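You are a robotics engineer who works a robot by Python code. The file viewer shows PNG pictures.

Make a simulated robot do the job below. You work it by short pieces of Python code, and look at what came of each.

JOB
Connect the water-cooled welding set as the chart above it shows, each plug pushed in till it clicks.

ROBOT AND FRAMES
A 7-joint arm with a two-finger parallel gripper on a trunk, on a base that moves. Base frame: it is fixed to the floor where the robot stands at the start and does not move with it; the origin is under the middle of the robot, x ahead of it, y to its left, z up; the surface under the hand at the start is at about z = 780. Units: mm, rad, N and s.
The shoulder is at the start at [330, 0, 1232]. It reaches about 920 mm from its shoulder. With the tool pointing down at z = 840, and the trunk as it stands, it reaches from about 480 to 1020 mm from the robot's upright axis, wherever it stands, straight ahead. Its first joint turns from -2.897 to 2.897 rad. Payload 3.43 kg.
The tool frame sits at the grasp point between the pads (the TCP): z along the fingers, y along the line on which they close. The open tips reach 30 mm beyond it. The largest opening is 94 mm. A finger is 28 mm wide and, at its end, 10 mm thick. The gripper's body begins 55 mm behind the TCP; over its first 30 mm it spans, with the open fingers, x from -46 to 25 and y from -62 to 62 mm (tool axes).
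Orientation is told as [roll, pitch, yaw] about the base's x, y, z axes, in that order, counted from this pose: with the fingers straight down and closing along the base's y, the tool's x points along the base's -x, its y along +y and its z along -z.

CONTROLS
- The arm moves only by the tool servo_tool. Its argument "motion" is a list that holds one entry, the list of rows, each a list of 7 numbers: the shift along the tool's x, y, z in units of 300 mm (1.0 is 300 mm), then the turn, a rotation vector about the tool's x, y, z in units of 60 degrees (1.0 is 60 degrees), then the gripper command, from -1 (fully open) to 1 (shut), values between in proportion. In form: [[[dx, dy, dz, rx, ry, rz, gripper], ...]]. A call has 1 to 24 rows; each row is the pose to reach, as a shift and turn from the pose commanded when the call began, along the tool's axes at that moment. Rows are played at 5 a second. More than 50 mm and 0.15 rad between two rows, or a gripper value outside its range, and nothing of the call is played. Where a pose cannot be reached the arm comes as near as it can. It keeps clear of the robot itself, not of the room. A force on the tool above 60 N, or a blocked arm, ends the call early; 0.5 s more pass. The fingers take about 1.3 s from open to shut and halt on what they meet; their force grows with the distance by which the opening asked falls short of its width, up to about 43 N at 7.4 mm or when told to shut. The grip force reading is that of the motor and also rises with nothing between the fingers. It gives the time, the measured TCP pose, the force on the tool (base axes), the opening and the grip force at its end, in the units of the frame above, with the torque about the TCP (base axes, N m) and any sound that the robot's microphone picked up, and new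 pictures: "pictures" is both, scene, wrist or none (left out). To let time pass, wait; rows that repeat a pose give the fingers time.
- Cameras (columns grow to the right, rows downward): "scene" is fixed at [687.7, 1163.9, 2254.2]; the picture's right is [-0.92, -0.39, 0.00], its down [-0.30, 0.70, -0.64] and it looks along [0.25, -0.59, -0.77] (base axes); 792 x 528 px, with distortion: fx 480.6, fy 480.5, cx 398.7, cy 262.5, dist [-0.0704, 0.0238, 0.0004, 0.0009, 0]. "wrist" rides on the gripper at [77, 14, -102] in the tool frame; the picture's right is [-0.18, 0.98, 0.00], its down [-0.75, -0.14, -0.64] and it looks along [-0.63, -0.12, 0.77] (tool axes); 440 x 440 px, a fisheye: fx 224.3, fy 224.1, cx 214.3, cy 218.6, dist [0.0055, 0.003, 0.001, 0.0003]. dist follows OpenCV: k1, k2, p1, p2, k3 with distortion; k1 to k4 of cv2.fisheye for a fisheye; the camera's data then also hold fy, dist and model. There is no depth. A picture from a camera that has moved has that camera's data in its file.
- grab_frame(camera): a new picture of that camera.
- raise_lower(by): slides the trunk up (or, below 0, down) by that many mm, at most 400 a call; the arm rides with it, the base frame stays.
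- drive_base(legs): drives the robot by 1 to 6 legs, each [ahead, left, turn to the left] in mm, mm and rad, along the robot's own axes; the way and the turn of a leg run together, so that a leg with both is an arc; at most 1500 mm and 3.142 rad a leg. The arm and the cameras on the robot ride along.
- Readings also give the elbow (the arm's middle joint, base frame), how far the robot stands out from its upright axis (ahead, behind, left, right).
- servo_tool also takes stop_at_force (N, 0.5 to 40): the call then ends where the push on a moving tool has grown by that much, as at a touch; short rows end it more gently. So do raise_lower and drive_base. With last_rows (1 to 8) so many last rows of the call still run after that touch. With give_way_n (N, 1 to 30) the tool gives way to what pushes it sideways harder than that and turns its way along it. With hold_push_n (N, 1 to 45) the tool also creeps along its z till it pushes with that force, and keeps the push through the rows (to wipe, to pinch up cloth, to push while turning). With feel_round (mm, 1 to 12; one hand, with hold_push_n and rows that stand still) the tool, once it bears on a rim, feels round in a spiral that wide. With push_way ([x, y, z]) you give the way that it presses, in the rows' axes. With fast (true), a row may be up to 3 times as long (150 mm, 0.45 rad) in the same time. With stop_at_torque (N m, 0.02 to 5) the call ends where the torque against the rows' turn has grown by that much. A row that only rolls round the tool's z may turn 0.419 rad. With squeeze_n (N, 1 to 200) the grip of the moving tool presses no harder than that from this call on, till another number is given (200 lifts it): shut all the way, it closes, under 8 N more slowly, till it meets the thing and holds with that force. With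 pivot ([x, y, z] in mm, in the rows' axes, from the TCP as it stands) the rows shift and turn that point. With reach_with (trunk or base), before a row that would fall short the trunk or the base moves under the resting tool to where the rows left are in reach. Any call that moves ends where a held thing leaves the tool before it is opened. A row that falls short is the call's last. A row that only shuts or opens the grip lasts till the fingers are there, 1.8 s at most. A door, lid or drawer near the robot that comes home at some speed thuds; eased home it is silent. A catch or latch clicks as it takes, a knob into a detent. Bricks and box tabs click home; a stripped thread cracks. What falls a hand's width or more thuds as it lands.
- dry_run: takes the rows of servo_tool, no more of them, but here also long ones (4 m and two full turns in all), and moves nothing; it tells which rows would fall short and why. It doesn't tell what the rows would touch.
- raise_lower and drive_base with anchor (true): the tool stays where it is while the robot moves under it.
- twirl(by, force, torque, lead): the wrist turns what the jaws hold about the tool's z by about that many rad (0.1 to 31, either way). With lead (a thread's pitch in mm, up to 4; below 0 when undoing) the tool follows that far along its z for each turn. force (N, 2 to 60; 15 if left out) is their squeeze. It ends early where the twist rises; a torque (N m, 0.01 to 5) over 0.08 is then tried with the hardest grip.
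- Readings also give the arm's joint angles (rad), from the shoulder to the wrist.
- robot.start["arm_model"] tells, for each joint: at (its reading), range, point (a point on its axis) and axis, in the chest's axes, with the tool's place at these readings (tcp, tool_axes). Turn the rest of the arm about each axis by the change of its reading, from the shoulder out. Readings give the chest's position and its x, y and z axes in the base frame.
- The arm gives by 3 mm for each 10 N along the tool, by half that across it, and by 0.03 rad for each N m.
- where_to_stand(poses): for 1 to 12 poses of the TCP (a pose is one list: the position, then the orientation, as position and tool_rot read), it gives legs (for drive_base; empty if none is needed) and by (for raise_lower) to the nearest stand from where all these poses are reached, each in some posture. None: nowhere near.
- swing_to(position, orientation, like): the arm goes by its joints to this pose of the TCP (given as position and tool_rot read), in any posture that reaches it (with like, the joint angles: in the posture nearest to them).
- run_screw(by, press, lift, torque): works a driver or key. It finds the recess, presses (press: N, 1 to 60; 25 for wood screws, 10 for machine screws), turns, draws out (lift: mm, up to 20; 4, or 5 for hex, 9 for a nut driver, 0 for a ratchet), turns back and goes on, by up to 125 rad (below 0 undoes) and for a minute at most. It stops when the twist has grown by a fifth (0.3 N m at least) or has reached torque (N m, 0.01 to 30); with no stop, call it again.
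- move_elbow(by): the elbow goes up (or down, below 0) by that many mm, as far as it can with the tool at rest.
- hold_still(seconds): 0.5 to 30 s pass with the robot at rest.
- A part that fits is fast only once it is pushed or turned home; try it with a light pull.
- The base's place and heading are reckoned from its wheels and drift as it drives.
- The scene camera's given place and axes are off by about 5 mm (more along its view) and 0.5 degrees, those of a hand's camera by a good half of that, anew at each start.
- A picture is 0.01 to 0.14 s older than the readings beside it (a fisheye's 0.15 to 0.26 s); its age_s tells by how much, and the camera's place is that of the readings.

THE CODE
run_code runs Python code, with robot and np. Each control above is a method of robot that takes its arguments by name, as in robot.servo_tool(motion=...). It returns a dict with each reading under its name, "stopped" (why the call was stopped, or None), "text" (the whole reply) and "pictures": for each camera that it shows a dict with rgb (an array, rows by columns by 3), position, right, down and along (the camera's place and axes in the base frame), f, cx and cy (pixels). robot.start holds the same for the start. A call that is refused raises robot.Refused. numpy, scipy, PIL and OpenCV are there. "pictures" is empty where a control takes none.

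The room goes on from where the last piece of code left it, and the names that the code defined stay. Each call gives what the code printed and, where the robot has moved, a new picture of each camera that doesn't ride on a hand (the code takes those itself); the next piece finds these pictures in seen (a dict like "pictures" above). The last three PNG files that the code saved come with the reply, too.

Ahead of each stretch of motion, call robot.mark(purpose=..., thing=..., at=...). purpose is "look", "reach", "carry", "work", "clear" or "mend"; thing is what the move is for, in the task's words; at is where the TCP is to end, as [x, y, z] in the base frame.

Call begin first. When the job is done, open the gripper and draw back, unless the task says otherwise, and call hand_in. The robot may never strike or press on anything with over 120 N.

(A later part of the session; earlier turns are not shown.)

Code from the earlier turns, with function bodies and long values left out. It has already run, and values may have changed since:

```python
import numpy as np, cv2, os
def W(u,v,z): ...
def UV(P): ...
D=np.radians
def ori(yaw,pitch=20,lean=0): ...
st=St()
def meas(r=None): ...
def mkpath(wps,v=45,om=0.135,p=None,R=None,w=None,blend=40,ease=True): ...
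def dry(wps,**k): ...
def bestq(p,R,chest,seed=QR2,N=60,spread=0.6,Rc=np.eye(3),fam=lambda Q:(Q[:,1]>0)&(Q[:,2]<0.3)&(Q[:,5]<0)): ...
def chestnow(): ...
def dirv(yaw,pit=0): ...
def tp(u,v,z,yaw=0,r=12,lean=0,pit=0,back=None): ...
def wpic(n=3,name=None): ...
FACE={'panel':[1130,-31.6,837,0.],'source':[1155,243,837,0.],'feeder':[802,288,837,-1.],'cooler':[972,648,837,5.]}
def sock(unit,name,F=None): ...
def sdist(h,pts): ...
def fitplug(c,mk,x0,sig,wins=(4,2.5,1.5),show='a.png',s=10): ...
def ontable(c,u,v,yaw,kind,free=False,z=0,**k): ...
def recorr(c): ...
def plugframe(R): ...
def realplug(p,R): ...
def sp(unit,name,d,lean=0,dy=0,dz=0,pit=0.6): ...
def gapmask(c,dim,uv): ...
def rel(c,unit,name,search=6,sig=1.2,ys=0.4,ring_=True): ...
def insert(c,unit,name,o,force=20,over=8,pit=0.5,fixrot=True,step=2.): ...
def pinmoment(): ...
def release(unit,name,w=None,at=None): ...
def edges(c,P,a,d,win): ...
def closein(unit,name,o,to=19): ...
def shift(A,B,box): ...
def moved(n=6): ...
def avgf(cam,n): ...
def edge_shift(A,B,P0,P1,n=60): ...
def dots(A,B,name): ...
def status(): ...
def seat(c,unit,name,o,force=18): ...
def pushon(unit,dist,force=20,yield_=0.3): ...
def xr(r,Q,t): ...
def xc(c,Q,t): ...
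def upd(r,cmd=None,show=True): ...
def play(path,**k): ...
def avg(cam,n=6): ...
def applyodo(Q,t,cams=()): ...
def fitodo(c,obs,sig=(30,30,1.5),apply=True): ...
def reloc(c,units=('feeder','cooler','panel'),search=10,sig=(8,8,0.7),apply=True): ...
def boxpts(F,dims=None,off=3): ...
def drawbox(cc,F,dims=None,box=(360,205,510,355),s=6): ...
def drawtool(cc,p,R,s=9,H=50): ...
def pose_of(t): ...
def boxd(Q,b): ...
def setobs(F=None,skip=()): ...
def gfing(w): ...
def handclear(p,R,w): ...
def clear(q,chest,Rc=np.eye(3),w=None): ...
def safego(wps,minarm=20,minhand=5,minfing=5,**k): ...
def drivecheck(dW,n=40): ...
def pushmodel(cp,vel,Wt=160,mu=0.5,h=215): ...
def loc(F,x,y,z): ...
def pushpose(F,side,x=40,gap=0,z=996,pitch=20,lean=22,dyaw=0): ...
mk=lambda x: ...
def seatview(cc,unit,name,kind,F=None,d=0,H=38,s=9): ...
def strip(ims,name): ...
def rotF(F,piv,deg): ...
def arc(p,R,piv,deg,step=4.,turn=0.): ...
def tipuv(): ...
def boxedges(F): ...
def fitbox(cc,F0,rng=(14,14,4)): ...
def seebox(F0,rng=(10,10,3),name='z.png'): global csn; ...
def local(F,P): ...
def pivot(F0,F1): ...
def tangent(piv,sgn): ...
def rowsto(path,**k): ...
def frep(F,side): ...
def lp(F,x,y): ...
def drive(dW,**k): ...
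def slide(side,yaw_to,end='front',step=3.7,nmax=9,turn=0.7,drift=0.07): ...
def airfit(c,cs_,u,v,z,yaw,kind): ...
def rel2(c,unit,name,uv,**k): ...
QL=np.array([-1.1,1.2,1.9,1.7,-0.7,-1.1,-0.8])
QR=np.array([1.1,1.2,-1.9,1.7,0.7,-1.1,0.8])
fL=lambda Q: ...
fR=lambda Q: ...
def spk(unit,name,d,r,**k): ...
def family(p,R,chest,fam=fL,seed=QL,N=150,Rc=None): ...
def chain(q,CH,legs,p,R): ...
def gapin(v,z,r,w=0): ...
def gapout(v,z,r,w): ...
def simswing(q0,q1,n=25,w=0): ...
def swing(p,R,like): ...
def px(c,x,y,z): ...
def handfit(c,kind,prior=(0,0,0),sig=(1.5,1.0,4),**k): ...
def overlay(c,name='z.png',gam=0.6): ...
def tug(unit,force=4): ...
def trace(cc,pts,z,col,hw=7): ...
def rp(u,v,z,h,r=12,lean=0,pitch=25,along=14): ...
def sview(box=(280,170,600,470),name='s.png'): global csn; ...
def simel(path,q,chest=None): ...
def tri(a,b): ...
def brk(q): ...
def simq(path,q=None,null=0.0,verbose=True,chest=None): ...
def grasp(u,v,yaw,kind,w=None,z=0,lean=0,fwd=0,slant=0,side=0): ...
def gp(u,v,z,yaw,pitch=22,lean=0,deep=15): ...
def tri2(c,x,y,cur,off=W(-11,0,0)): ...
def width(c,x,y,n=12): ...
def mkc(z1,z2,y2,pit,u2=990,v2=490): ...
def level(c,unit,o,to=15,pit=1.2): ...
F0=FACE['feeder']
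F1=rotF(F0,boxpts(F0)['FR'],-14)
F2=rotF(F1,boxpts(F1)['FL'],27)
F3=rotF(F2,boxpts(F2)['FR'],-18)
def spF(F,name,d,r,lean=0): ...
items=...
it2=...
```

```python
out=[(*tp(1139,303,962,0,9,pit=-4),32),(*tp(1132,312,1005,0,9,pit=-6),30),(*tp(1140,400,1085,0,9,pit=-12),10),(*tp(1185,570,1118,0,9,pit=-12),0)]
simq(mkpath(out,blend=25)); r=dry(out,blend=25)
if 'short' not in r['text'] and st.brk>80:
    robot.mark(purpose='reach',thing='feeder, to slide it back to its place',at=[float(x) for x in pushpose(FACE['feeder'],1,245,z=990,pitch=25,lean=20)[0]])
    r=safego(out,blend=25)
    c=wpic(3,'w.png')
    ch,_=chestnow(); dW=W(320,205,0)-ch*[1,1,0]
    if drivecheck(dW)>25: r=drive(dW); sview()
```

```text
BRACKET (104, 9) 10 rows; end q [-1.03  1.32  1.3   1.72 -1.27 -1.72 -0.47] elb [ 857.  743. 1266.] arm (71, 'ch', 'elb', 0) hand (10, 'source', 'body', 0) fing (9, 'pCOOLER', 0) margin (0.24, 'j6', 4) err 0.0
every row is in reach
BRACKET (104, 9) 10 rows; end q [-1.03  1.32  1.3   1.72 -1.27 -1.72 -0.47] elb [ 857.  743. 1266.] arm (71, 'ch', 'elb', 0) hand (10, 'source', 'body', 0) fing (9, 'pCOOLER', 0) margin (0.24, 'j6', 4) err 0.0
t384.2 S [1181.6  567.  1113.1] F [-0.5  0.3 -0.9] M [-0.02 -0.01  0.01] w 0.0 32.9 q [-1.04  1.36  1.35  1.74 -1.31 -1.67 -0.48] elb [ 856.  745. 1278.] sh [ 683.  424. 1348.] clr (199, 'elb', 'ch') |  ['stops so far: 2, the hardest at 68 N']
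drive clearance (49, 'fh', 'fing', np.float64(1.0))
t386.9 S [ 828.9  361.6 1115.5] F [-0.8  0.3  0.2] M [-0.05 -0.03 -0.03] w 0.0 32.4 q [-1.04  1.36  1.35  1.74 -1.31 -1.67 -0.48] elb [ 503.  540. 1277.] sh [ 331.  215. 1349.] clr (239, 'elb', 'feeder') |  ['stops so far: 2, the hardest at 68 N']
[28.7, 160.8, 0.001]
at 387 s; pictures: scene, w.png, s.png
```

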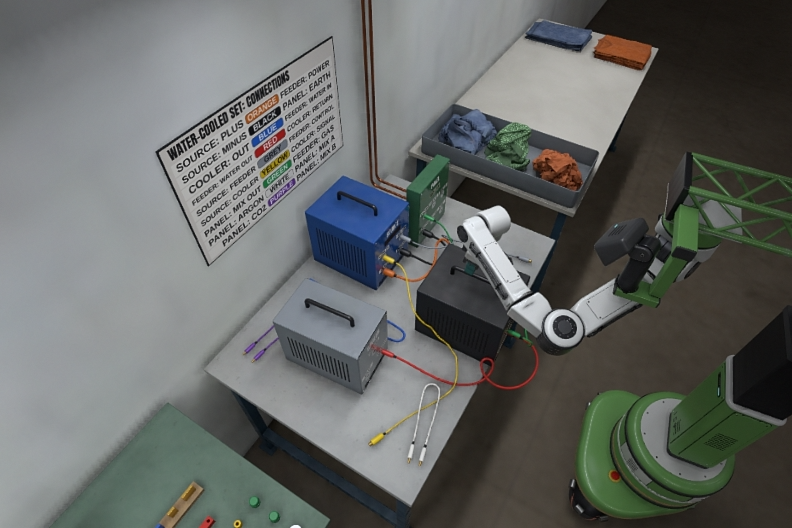

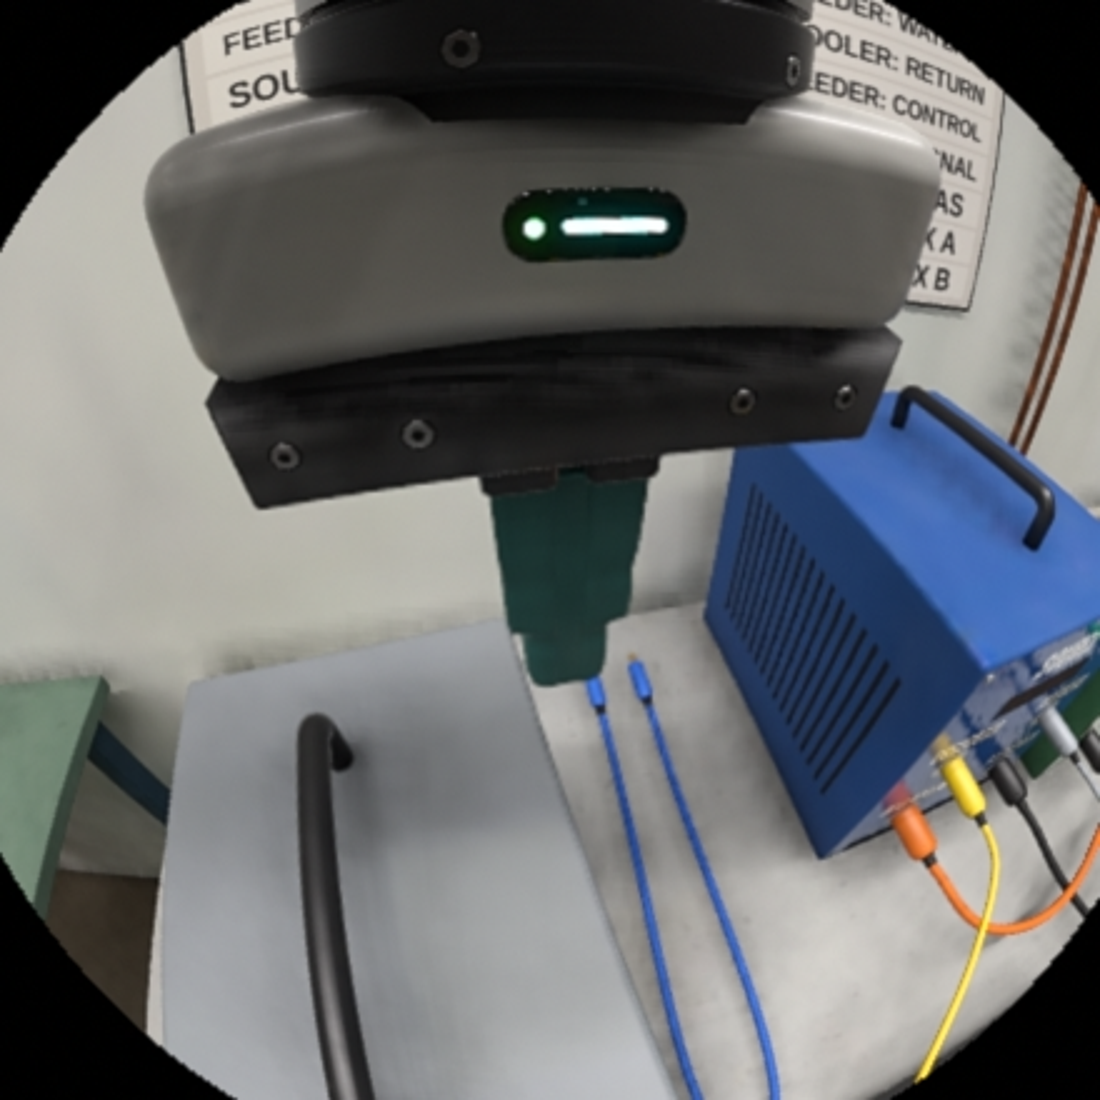

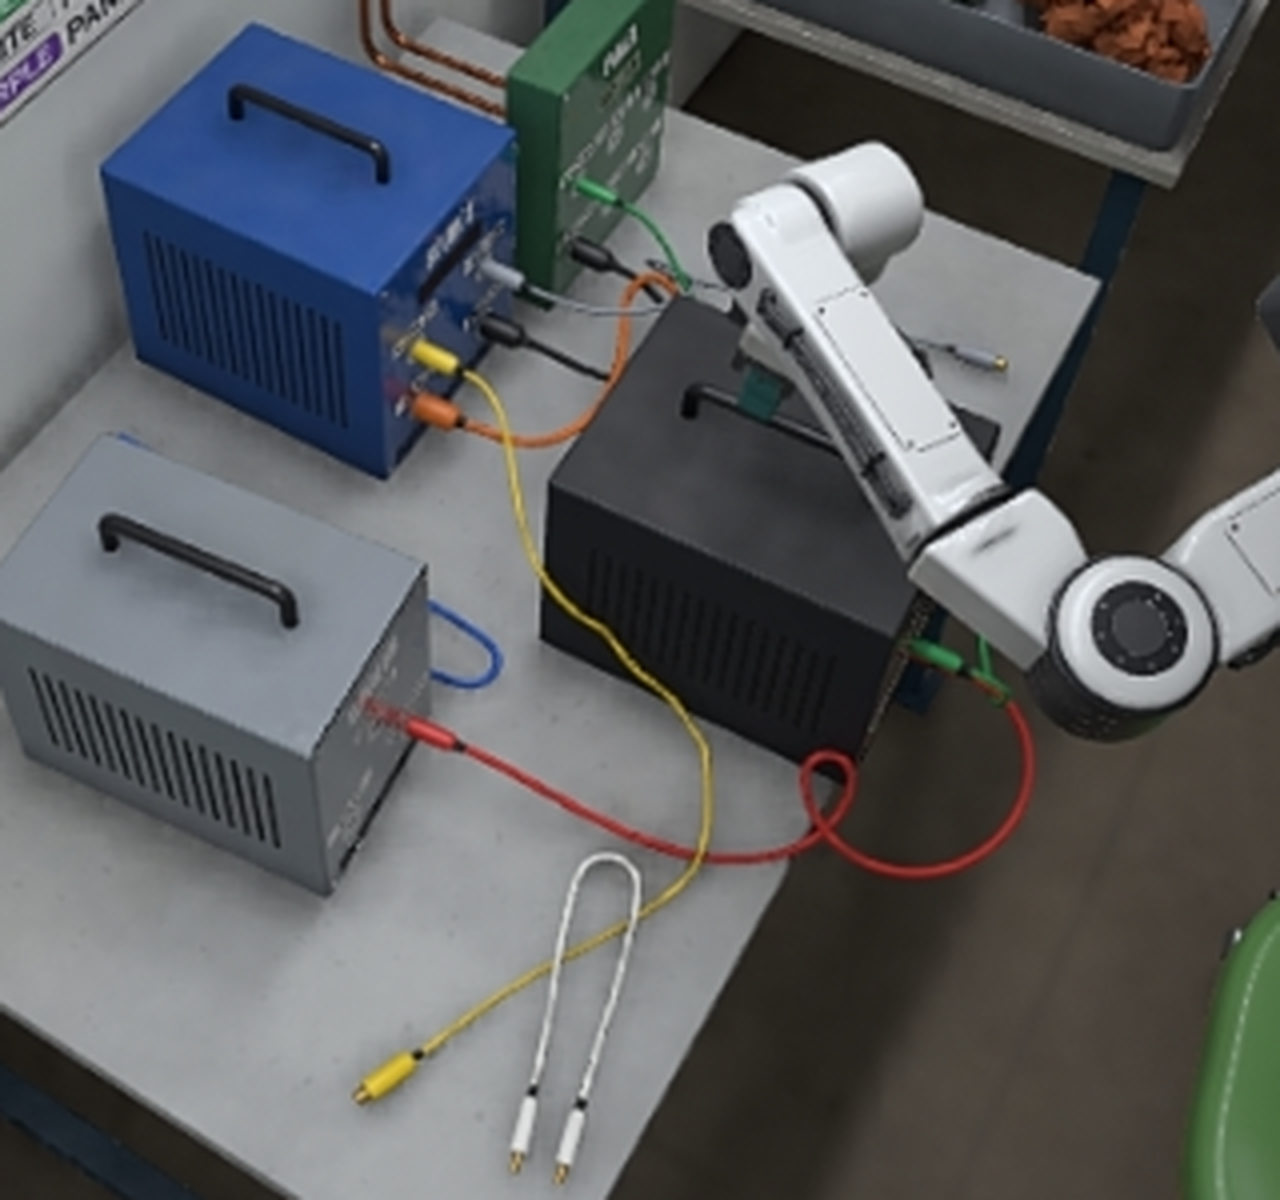

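```python
F=seebox(FACE['feeder'],rng=(6,6,2),name='a.png'); FACE['feeder']=F; setobs()
pA=pushpose(F,1,240,gap=28,z=1060,pitch=25,lean=20); pB=pushpose(F,1,240,gap=18,z=990,pitch=25,lean=20)
r=safego([(pA[0]+[0,0,30],pA[1],0),(*pB,0)],blend=20,v=35)
c=wpic(3); overlay(c); reloc(c,('cooler',),search=18,apply=False)
```

```text
feeder [649.1 303.3 840.    2. ] {'FL': [648.0, 423.0], 'FR': [656.0, 184.0], 'RR': [956.0, 194.0], 'RL': [948.0, 434.0], 'C': [802.0, 309.0]}
BRACKET (101, 0) 8 rows; end q [-1.14  1.02  1.28  1.25 -1.34 -1.24  0.08] elb [ 456.  514. 1164.] arm (149, 'feeder', 'elb', 7) hand (28, 'feeder', 'body', 7) fing (17, 'feeder', 7) margin (0.38, 'j6', 0) err 0.0
t389.6 S [904.  463.8 993.3] F [ 0.1  0.8 -0.1] M [ 0.02  0.02 -0.02] w 0.0 32.7 q [-1.15  1.01  1.27  1.26 -1.33 -1.25  0.08] elb [ 454.  517. 1163.] sh [ 332.  216. 1349.] clr (150, 'elb', 'feeder') |  ['stops so far: 2, the hardest at 68 N']
odo fix du,dv,deg,dz [ 0.17 -9.16 -0.32 -0.24] sd [2.91 2.66 0.67] chi 1.7 ['OUT', 'SIGNAL']
at 390 s; pictures: scene, a.png, z.png
```

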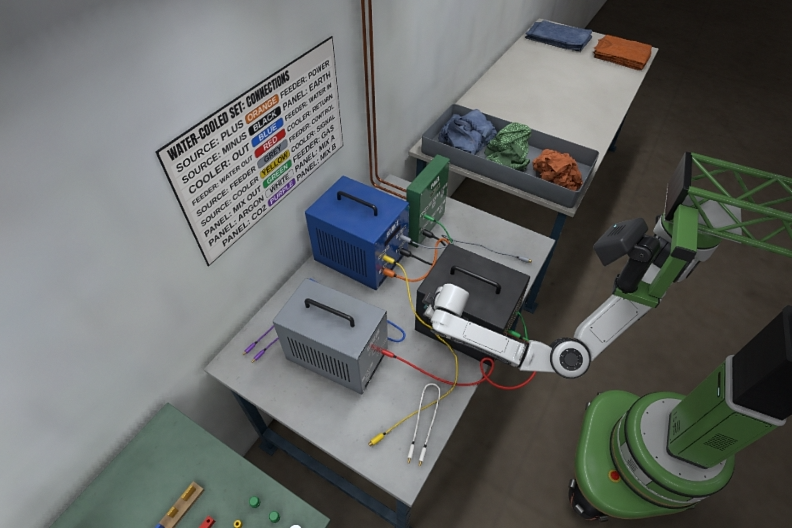

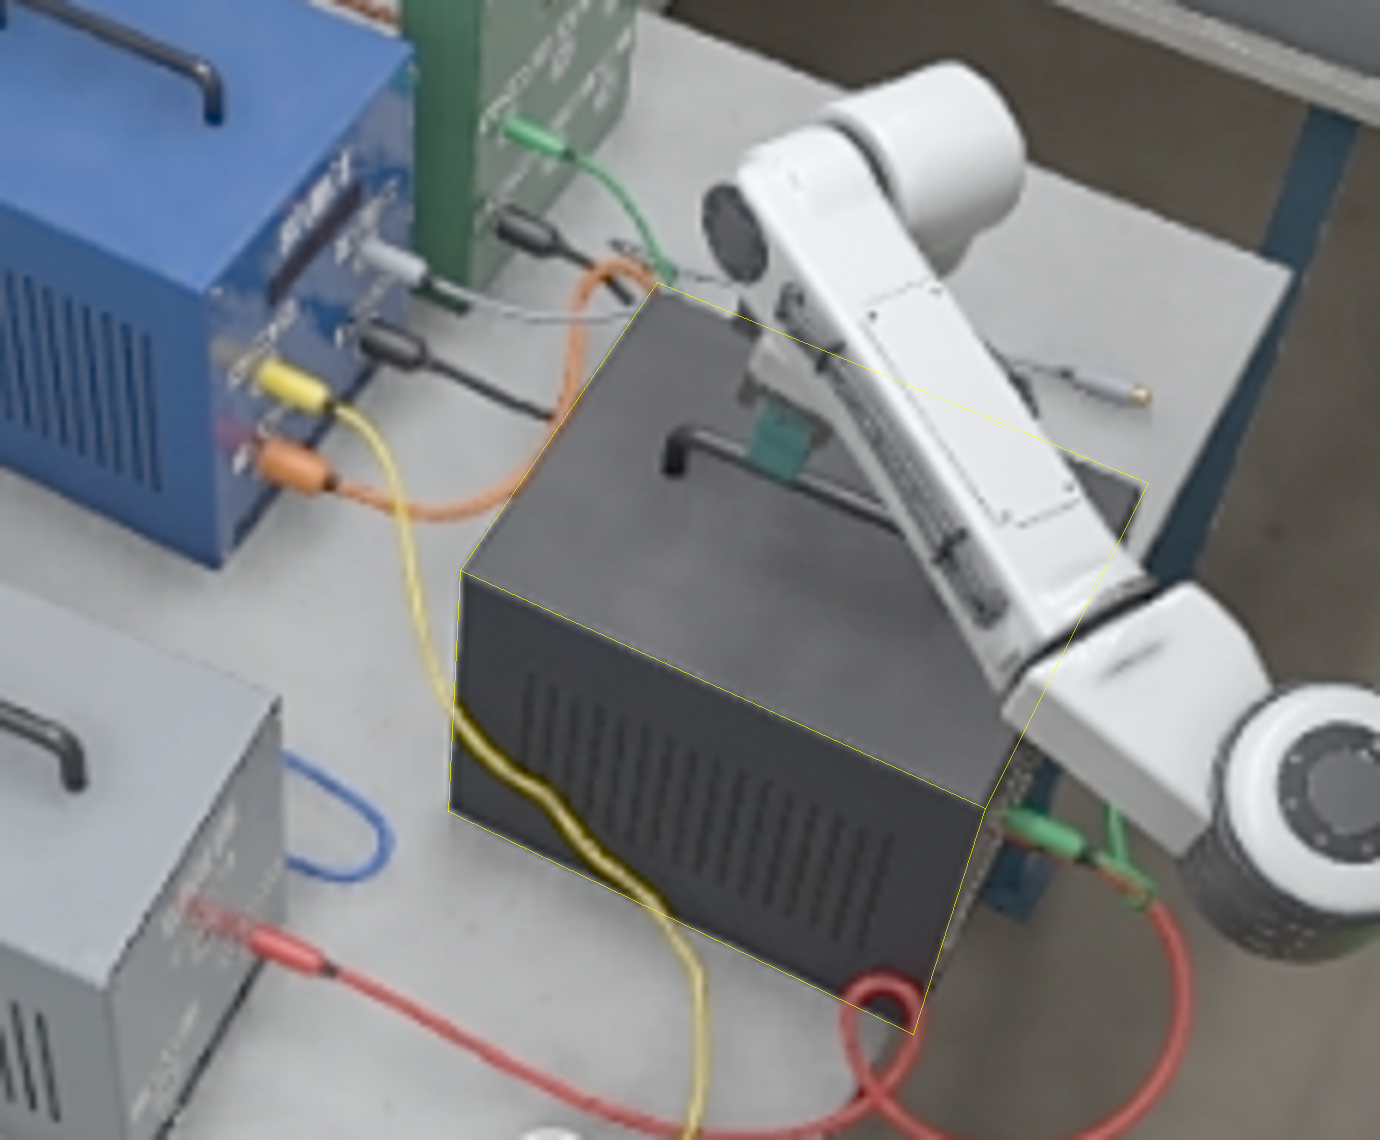

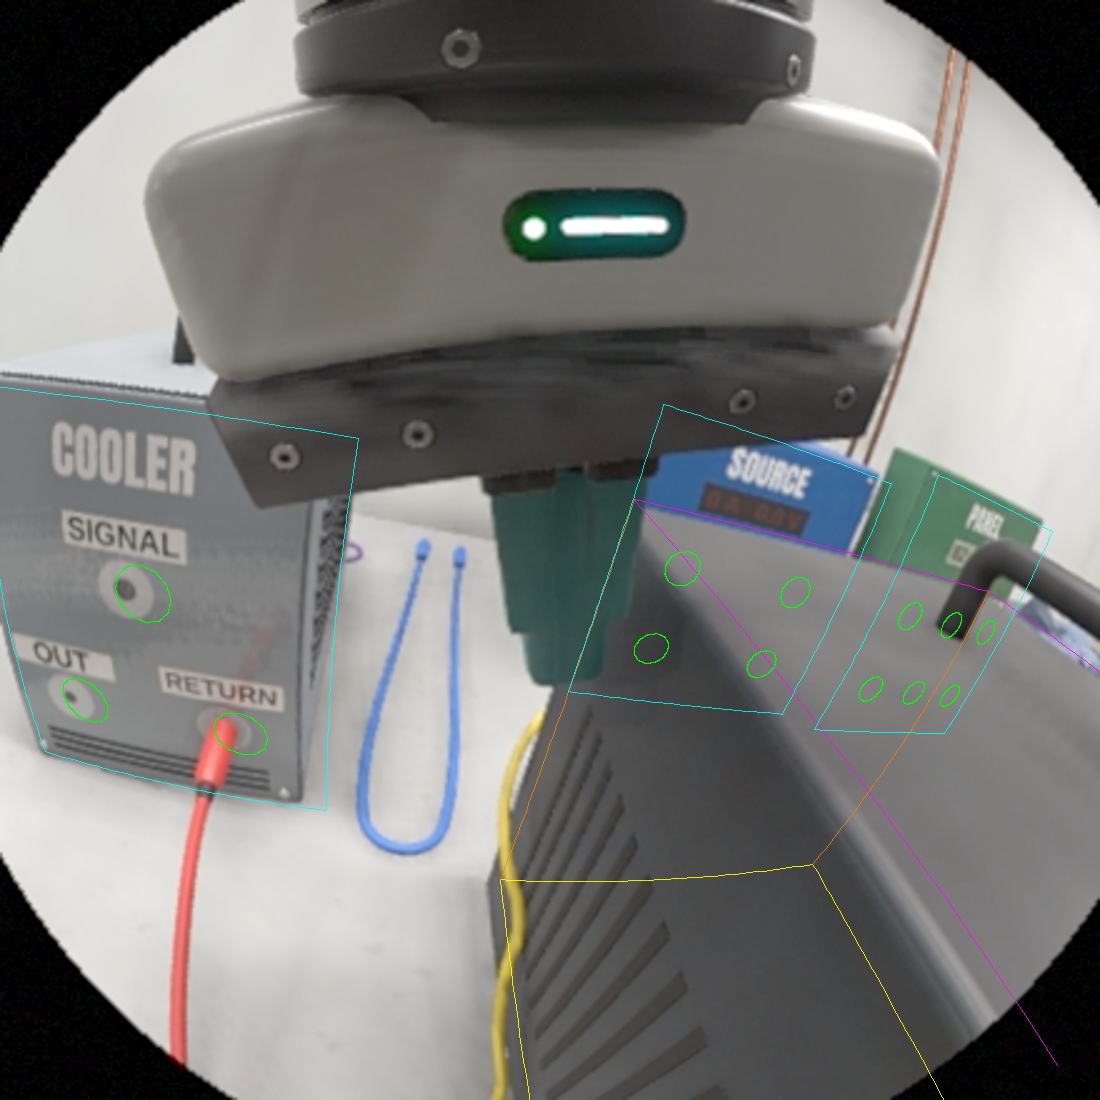

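```python
reloc(c,('cooler',),search=18,apply=True); applyodo(np.eye(3),W(0,-1.5,0))
print(local(FACE['feeder'],tipuv()))
Ft=rotF(FACE['feeder'],boxpts(FACE['feeder'])['FR'],-14)
robot.mark(purpose='work',thing='slide the feeder back toward its place',at=[float(x) for x in pushpose(Ft,1,255,z=992,pitch=25,lean=20)[0]])
slide(1,-12,end='rear',nmax=1)
```

```text
odo fix du,dv,deg,dz [ 0.17 -9.16 -0.32 -0.24] sd [2.91 2.66 0.67] chi 1.7 ['OUT', 'SIGNAL']
[238.353542   138.81448204]
preload [11.9  6.8  3. ] None
feeder [650.1 302.8 840.    1.7] {'FL': [649.0, 423.0], 'FR': [657.0, 183.0], 'RR': [957.0, 192.0], 'RL': [949.0, 432.0], 'C': [803.0, 307.0]}
  t 392.7 n,t,up [ 3.2  0.1 -1.1] |F| 3.4 tip [241. 127.] 990.0 q [-1.1   1.04  1.27  1.26 -1.3  -1.29  0.05] stopped in row 7: the force on the tool changed by as much as was asked; the commanded pose now lies on the row's line, as far along as the tool got
at 393 s; pictures: scene, z.png
```

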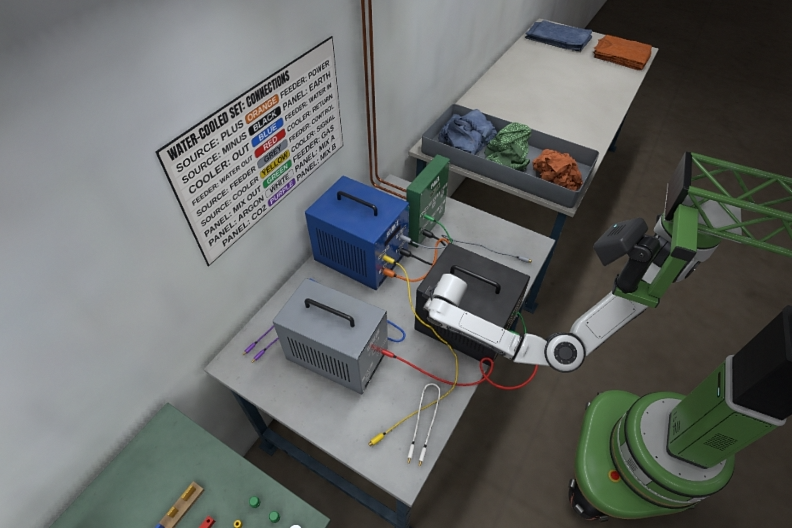

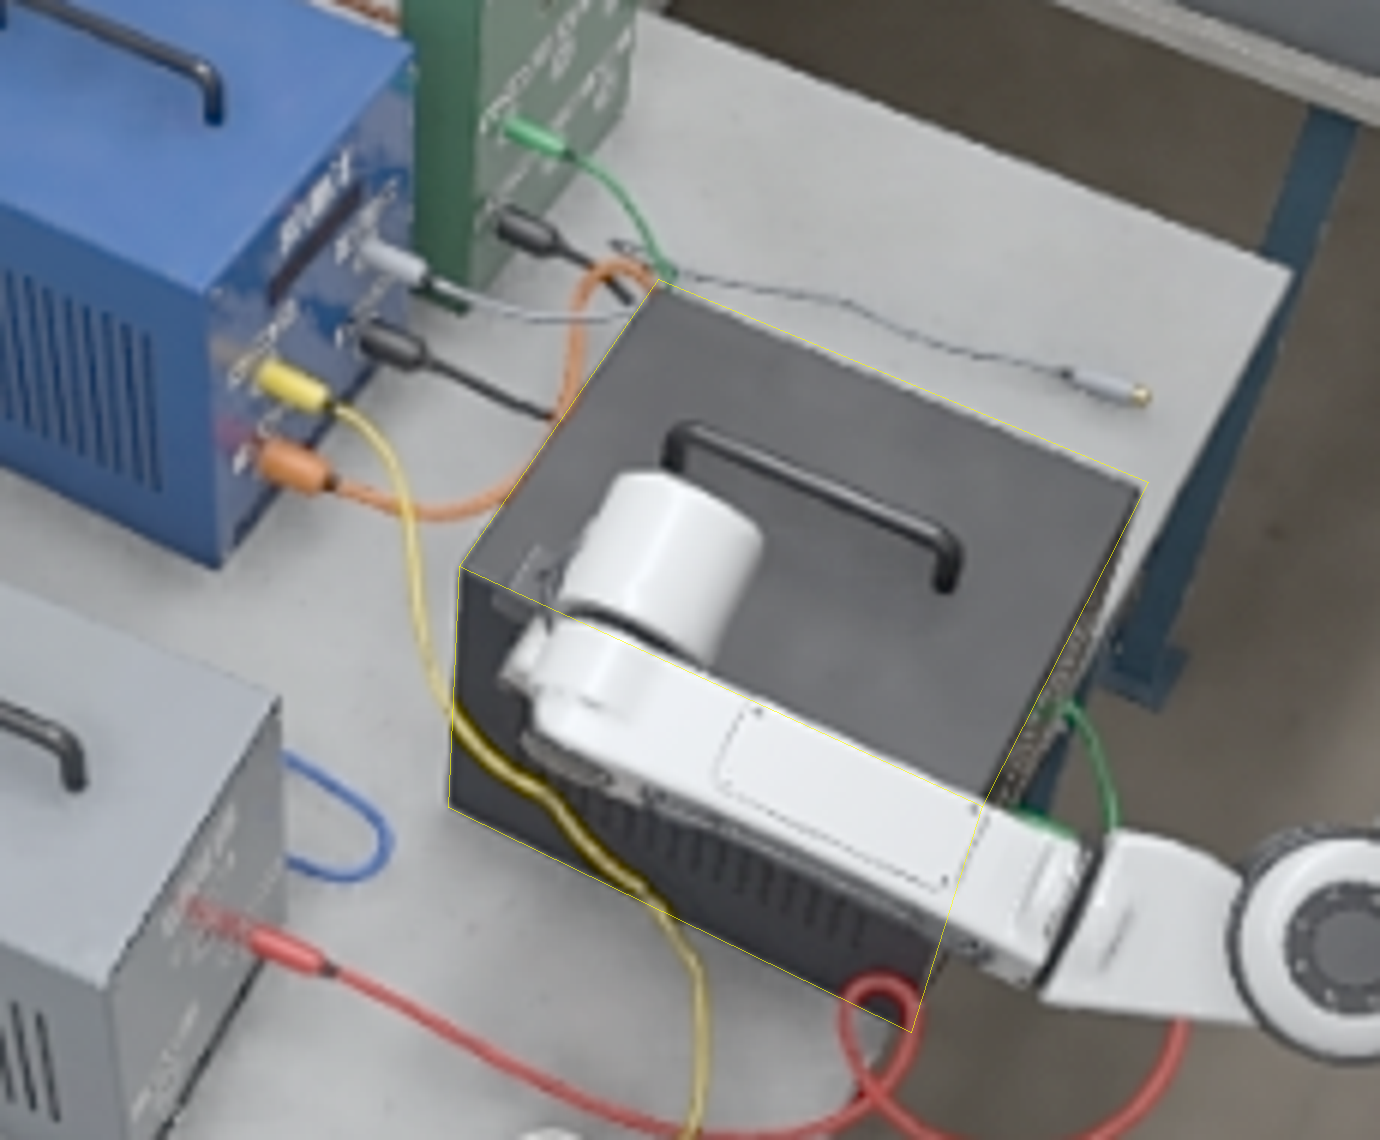

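```python
print(st.log[-1]); print(st.log[-2])
import re
rows=[]
for l in st.log:
    m=re.search(r'contact_force: \[(.*?)\]',l); t=re.search(r'time_s: ([\d.]+)',l); p=re.search(r'position: \[(.*?)\]',l)
    f=np.array(eval(m.group(1)))
    if np.linalg.norm(f)>30: print(t.group(1),UV(-f).round(),np.linalg.norm(f).round(),UV(np.array(eval(p.group(1)))).round())
```

```text
time_s: 392.7
position: [934.6, 322.2, 1016.9]
tool_rot: [-0.32, -0.365, -0.01]
contact_force: [0.2, 3.2, 1.1]
ft_torque: [0.09, 0.02, 0.0]
grip_width: 0.0
finger_force: 32.8
joint angles: [-1.1, 1.042, 1.274, 1.258, -1.295, -1.293, 0.051]
elbow: [540.9, 435.0, 1167.3]
joints allow a turn about the tool's z of: [2.967, -3.142]
trunk travel left (down, up): [-544.0, 66.0]
robot x, y, heading: [35.5, 161.9, 0.003]
stands out: [930.0, 450.0, 366.0, 339.0]
chest position: [361.0, 161.4, 1349.8]
chest axes: [[1.0, 0.0011, -0.0002], [-0.0011, 1.0, -0.0002], [0.0002, 0.0002, 1.0]]
stops so far: 2, the hardest at 68 N
stopped in row 7: the force on the tool changed by as much as was asked; the commanded pose now lies on the row's line, as far along as the tool got
time_s: 390.9
position: [930.5, 326.7, 1015.1]
tool_rot: [-0.367, -0.404, 0.05]
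contact_force: [-5.6, 12.5, -3.0]
ft_torque: [0.38, 0.08, -0.14]
grip_width: 0.0
finger_force: 32.1
joint angles: [-1.141, 1.011, 1.276, 1.297, -1.3, -1.25, 0.028]
elbow: [524.7, 437.7, 1162.4]
joints allow a turn about the tool's z of: [2.967, -3.142]
trunk travel left (down, up): [-544.0, 66.0]
robot x, y, heading: [35.4, 162.2, 0.003]
stands out: [925.0, 450.0, 369.0, 338.0]
chest position: [359.8, 163.5, 1348.4]
chest axes: [[1.0, 0.0024, -0.0001], [-0.0024, 1.0, -0.0005], [0.0001, 0.0005, 1.0]]
stops so far: 2, the hardest at 68 N
84.3 [ 3.  2. 33.] 33.0 [ 907.  278. 1066.]
88.1 [11. 37.  1.] 39.0 [ 899.  277. 1073.]
138.7 [-26. -22.   8.] 35.0 [ 854.  450. 1021.]
139.4 [-28. -28.  10.] 41.0 [ 854.  447. 1021.]
139.9 [-30. -29.  10.] 42.0 [ 851.  448. 1020.]
140.5 [-26. -30.  10.] 41.0 [ 849.  447. 1021.]
148.3 [-23. -36.   6.] 44.0 [ 804.  413. 1027.]
150.9 [-15. -39.   5.] 42.0 [ 788.  396. 1028.]
153.4 [-15. -42.   3.] 45.0 [ 773.  381. 1030.]
165.2 [-23.  39.   2.] 45.0 [ 787.  135. 1015.]
173.3 [-8. 43.  7.] 44.0 [ 734.  197. 1020.]
215.6 [-29. -31.   5.] 43.0 [ 750.  502. 1017.]
224.5 [-12. -38.   2.] 40.0 [ 668.  436. 1021.]
at 393 s; pictures: none, as the robot has not moved
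```

```python
F=FACE['feeder']; nn=-dirv(F[3]+90); tt=dirv(F[3]); up=np.array([0,0,1.])
def frc(): f=-np.array(st.r['contact_force']); return np.array([f@nn,f@tt,f[2]]).round(1)
st.p,st.R=meas(); R_=ori(F[3],25,-20); p0=st.p
r=rowsto([(p0-nn*3+tt*6,R_,0),(p0-nn*3+tt*24,R_,0),(p0+nn*1+tt*25,R_,0),(p0+nn*4+tt*27+up*1,R_,0),(p0+nn*7+tt*30+up*2,R_,0)],stop_at_force=40); print(frc(),local(F,tipuv()).round(1),r['stopped'])
r=rowsto([(st.p+(nn*1+tt*1+up*0.3)*k,R_,0) for k in (2.5,5)],stop_at_force=30); print(frc(),local(F,tipuv()).round(1),r['stopped'])
```

```text
[12.9 10.7  3.3] [267.3 127.9] None
[20.  20.4  6. ] [268.9 128.5] None
at 395 s; pictures: scene
```

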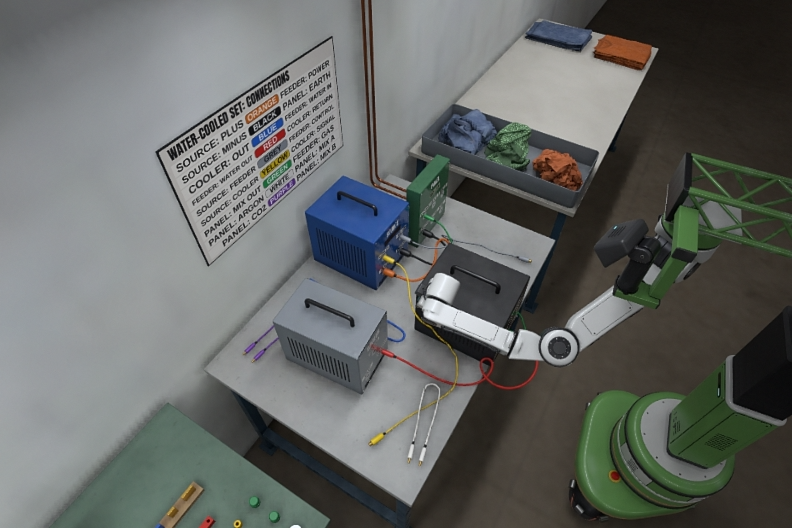

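```python
r=rowsto([(st.p+(nn*1+tt*0.4+up*0.15)*k,R_,0) for k in (3.5,7,10)],stop_at_force=28); print(frc(),local(F,tipuv()).round(1),r['stopped'])
if not r['stopped']:
    r=rowsto([(st.p+(nn*1+tt*0.6+up*0.1)*k,R_,0) for k in (2.5,5)],stop_at_force=float(max(5,58-np.linalg.norm(frc())))); print(frc(),local(F,tipuv()).round(1),r['stopped'])
F_=seebox(F,rng=(6,6,2))
```

```text
[29.8 16.9 20.5] [269.1 128.2] None
[ 4.9  1.1 -1.4] [270.3 127.1] stopped in row 1: the force on the tool changed by as much as was asked; the commanded pose now lies on the row's line, as far along as the tool got
feeder [649.8 306.9 840.    0.4] {'FL': [652.0, 427.0], 'FR': [654.0, 187.0], 'RR': [954.0, 189.0], 'RL': [952.0, 429.0], 'C': [803.0, 308.0]}
at 397 s; pictures: scene, z.png
```

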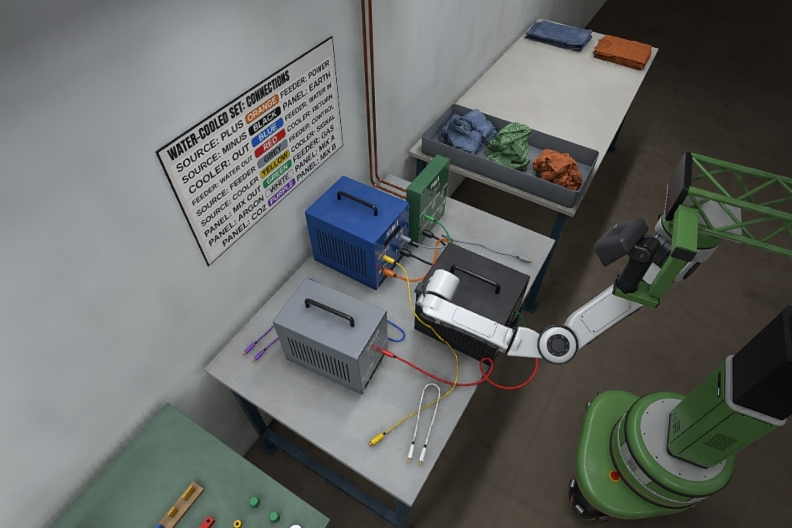

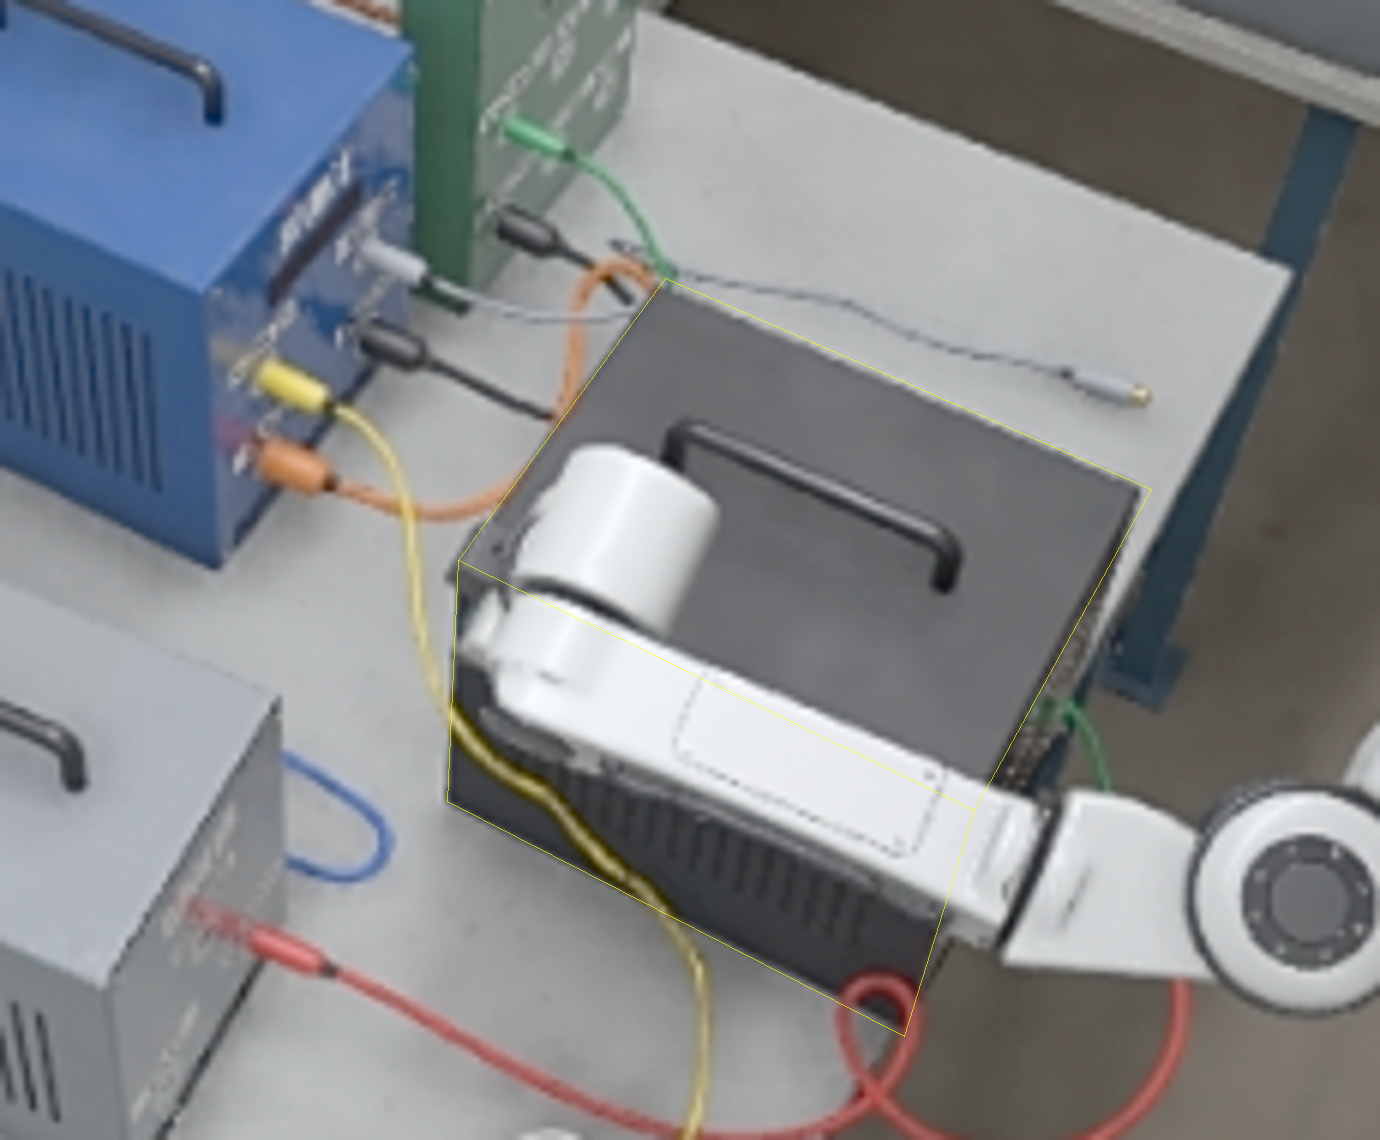

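```python
for l in st.log[-4:]: print('\n'.join(x for x in l.split('\n') if x.split(':')[0] in ('time_s','position','tool_rot','contact_force','ft_torque','joint angles','elbow','robot x, y, heading','chest position','trunk travel left (down, up)','mean force','heard'))); print()
c=wpic(3); overlay(c)
```

```text
time_s: 394.6
position: [959.6, 321.6, 1018.0]
tool_rot: [-0.376, -0.4, 0.052]
contact_force: [-9.3, 14.0, -3.3]
ft_torque: [0.44, 0.26, -0.24]
joint angles: [-1.038, 1.028, 1.22, 1.171, -1.309, -1.243, 0.065]
elbow: [553.8, 426.7, 1166.3]
trunk travel left (down, up): [-544.0, 66.0]
robot x, y, heading: [35.0, 162.5, 0.005]
chest position: [359.0, 163.9, 1349.2]

time_s: 395.4
position: [961.5, 321.7, 1017.2]
tool_rot: [-0.361, -0.391, 0.044]
contact_force: [-18.2, 22.1, -6.0]
ft_torque: [0.76, 0.49, -0.41]
joint angles: [-1.025, 1.038, 1.22, 1.162, -1.3, -1.251, 0.056]
elbow: [558.6, 426.0, 1174.4]
trunk travel left (down, up): [-544.0, 66.0]
robot x, y, heading: [35.1, 162.5, 0.005]
chest position: [358.9, 164.2, 1349.3]

time_s: 396.2
position: [961.9, 320.9, 1017.6]
tool_rot: [-0.34, -0.382, 0.04]
contact_force: [-13.6, 31.4, -20.5]
ft_torque: [1.24, 0.1, -0.22]
joint angles: [-1.018, 1.045, 1.223, 1.168, -1.283, -1.258, 0.038]
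elbow: [558.6, 425.3, 1175.1]
trunk travel left (down, up): [-544.0, 66.0]
robot x, y, heading: [31.1, 164.4, 0.001]
chest position: [358.7, 163.6, 1347.7]

time_s: 396.9
position: [963.0, 319.3, 1018.1]
tool_rot: [-0.326, -0.382, 0.036]
contact_force: [-0.6, 5.0, 1.4]
ft_torque: [0.1, 0.05, -0.05]
joint angles: [-1.016, 1.051, 1.223, 1.164, -1.278, -1.262, 0.04]
elbow: [560.3, 422.1, 1174.4]
trunk travel left (down, up): [-544.0, 66.0]
robot x, y, heading: [31.3, 164.0, -0.002]
chest position: [359.5, 162.2, 1347.9]

at 397 s; pictures: z.png
```

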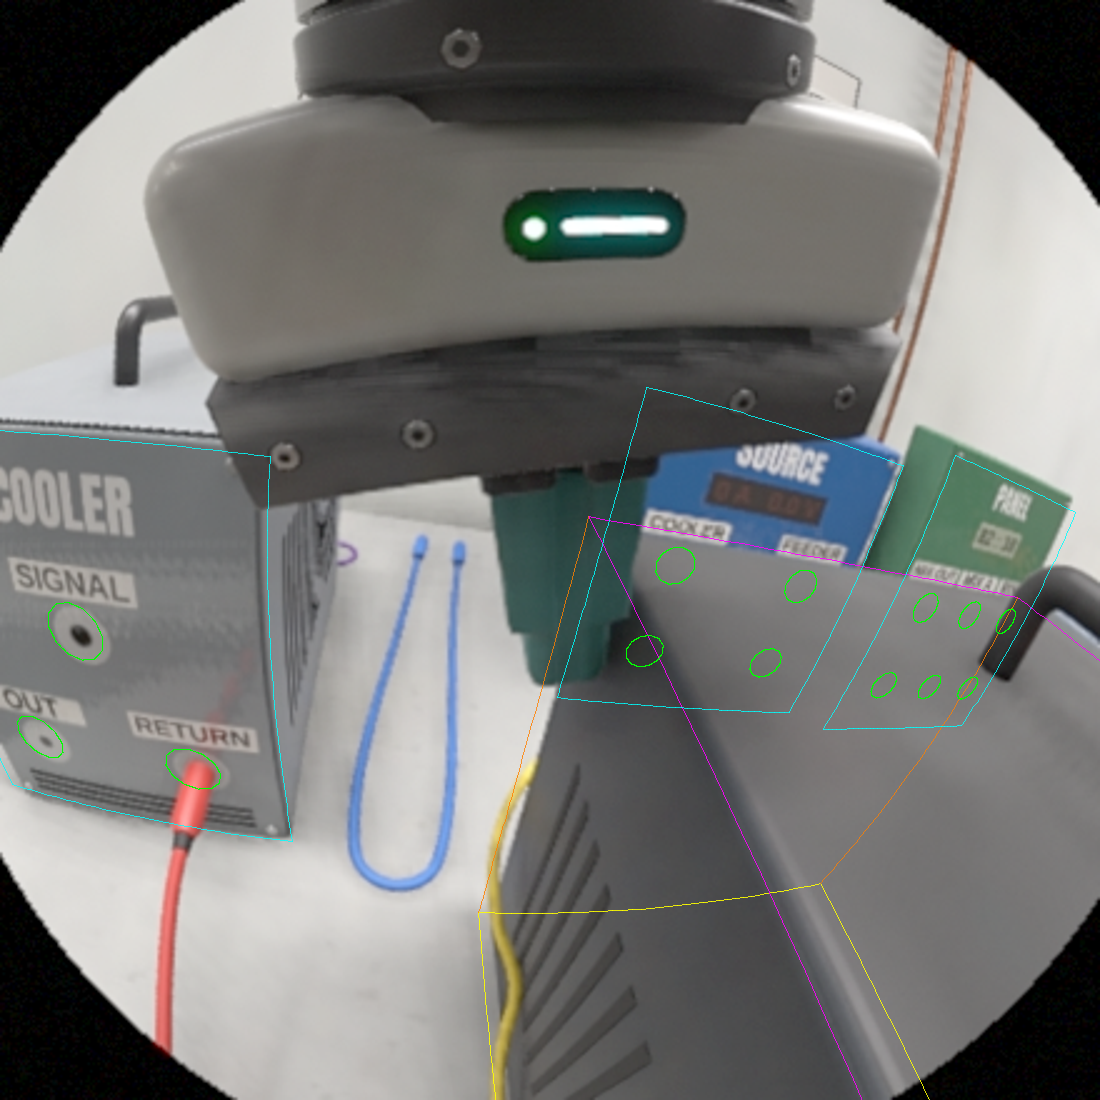

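```python
FACE['feeder']=[650.3,302.6,840,1.5]; setobs(); F=FACE['feeder']; nn=-dirv(F[3]+90); tt=dirv(F[3])
st.p,st.R=meas(); R_=st.R
r=rowsto([(st.p+(nn*1+tt*0.55+up*0.1)*k,R_,0) for k in (4,8,12,15)]); print(frc(),local(F,tipuv()).round(1),r['stopped'],r['robot x, y, heading'])
y0=local(F,tipuv())[1]
for i in range(6):
    f=frc(); T=min(np.linalg.norm(f)+8,55); want=np.array([0.77,0.58,0.25])*T; d=(want-f)/np.array([1.5,2.2,3.5]); d=np.clip(d,[-1,-3,-3],[5,4,2])
    dp=nn*d[0]+tt*d[1]+up*d[2]
    r=rowsto([(st.p+dp*0.5,R_,0),(st.p+dp,R_,0)]); lo=local(F,tipuv()); print(d.round(1),frc(),np.linalg.norm(frc()).round(),lo.round(1),r['stopped'],r['robot x, y, heading'])
    if r['stopped'] or lo[1]<y0-3 or np.linalg.norm(frc())>53: break
```

```text
[23.9 19.5  3.9] [269.9 127.8] None [30.9, 164.7, 0.003]
[4.1 1.4 1.7] [31.7 25.5  5.9] 41.0 [269.8 127.8] None [31.0, 164.5, 0.001]
[4.1 1.4 1.8] [34.8 19.7  6.3] 40.0 [274.1 125.1] None [31.2, 164.4, 0.001]
[1.7 3.8 1.7] [36.8 16.7  5.7] 41.0 [277.  122.2] None [31.1, 164.4, 0.001]
at 400 s; pictures: scene
```

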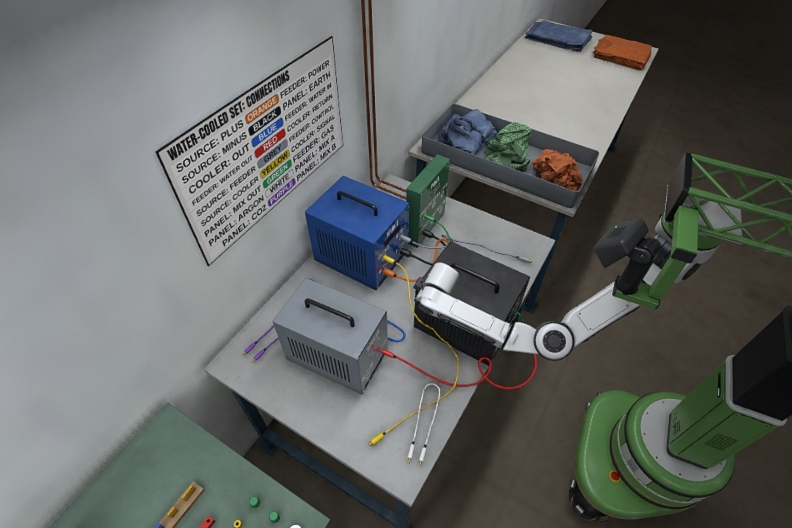

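```python
FACE['feeder']=rotF(F,boxpts(F)['FR'],-1.2); setobs()
slide(1,-12,end='rear',nmax=3,drift=0.03)
```

```text
feeder [657.9 306.2 840.   -0.8] {'FL': [663.0, 426.0], 'FR': [659.0, 186.0], 'RR': [959.0, 182.0], 'RL': [962.0, 422.0], 'C': [811.0, 304.0]}
  t 401.6 n,t,up [ 6.6 -0.9 -0.9] |F| 6.7 tip [268. 127.] 994.0 q [-0.96  1.08  1.22  1.15 -1.23 -1.28 -0.  ] stopped in row 3: the force on the tool changed by as much as was asked; the commanded pose now lies on the row's line, as far along as the tool got
at 402 s; pictures: scene, z.png
```

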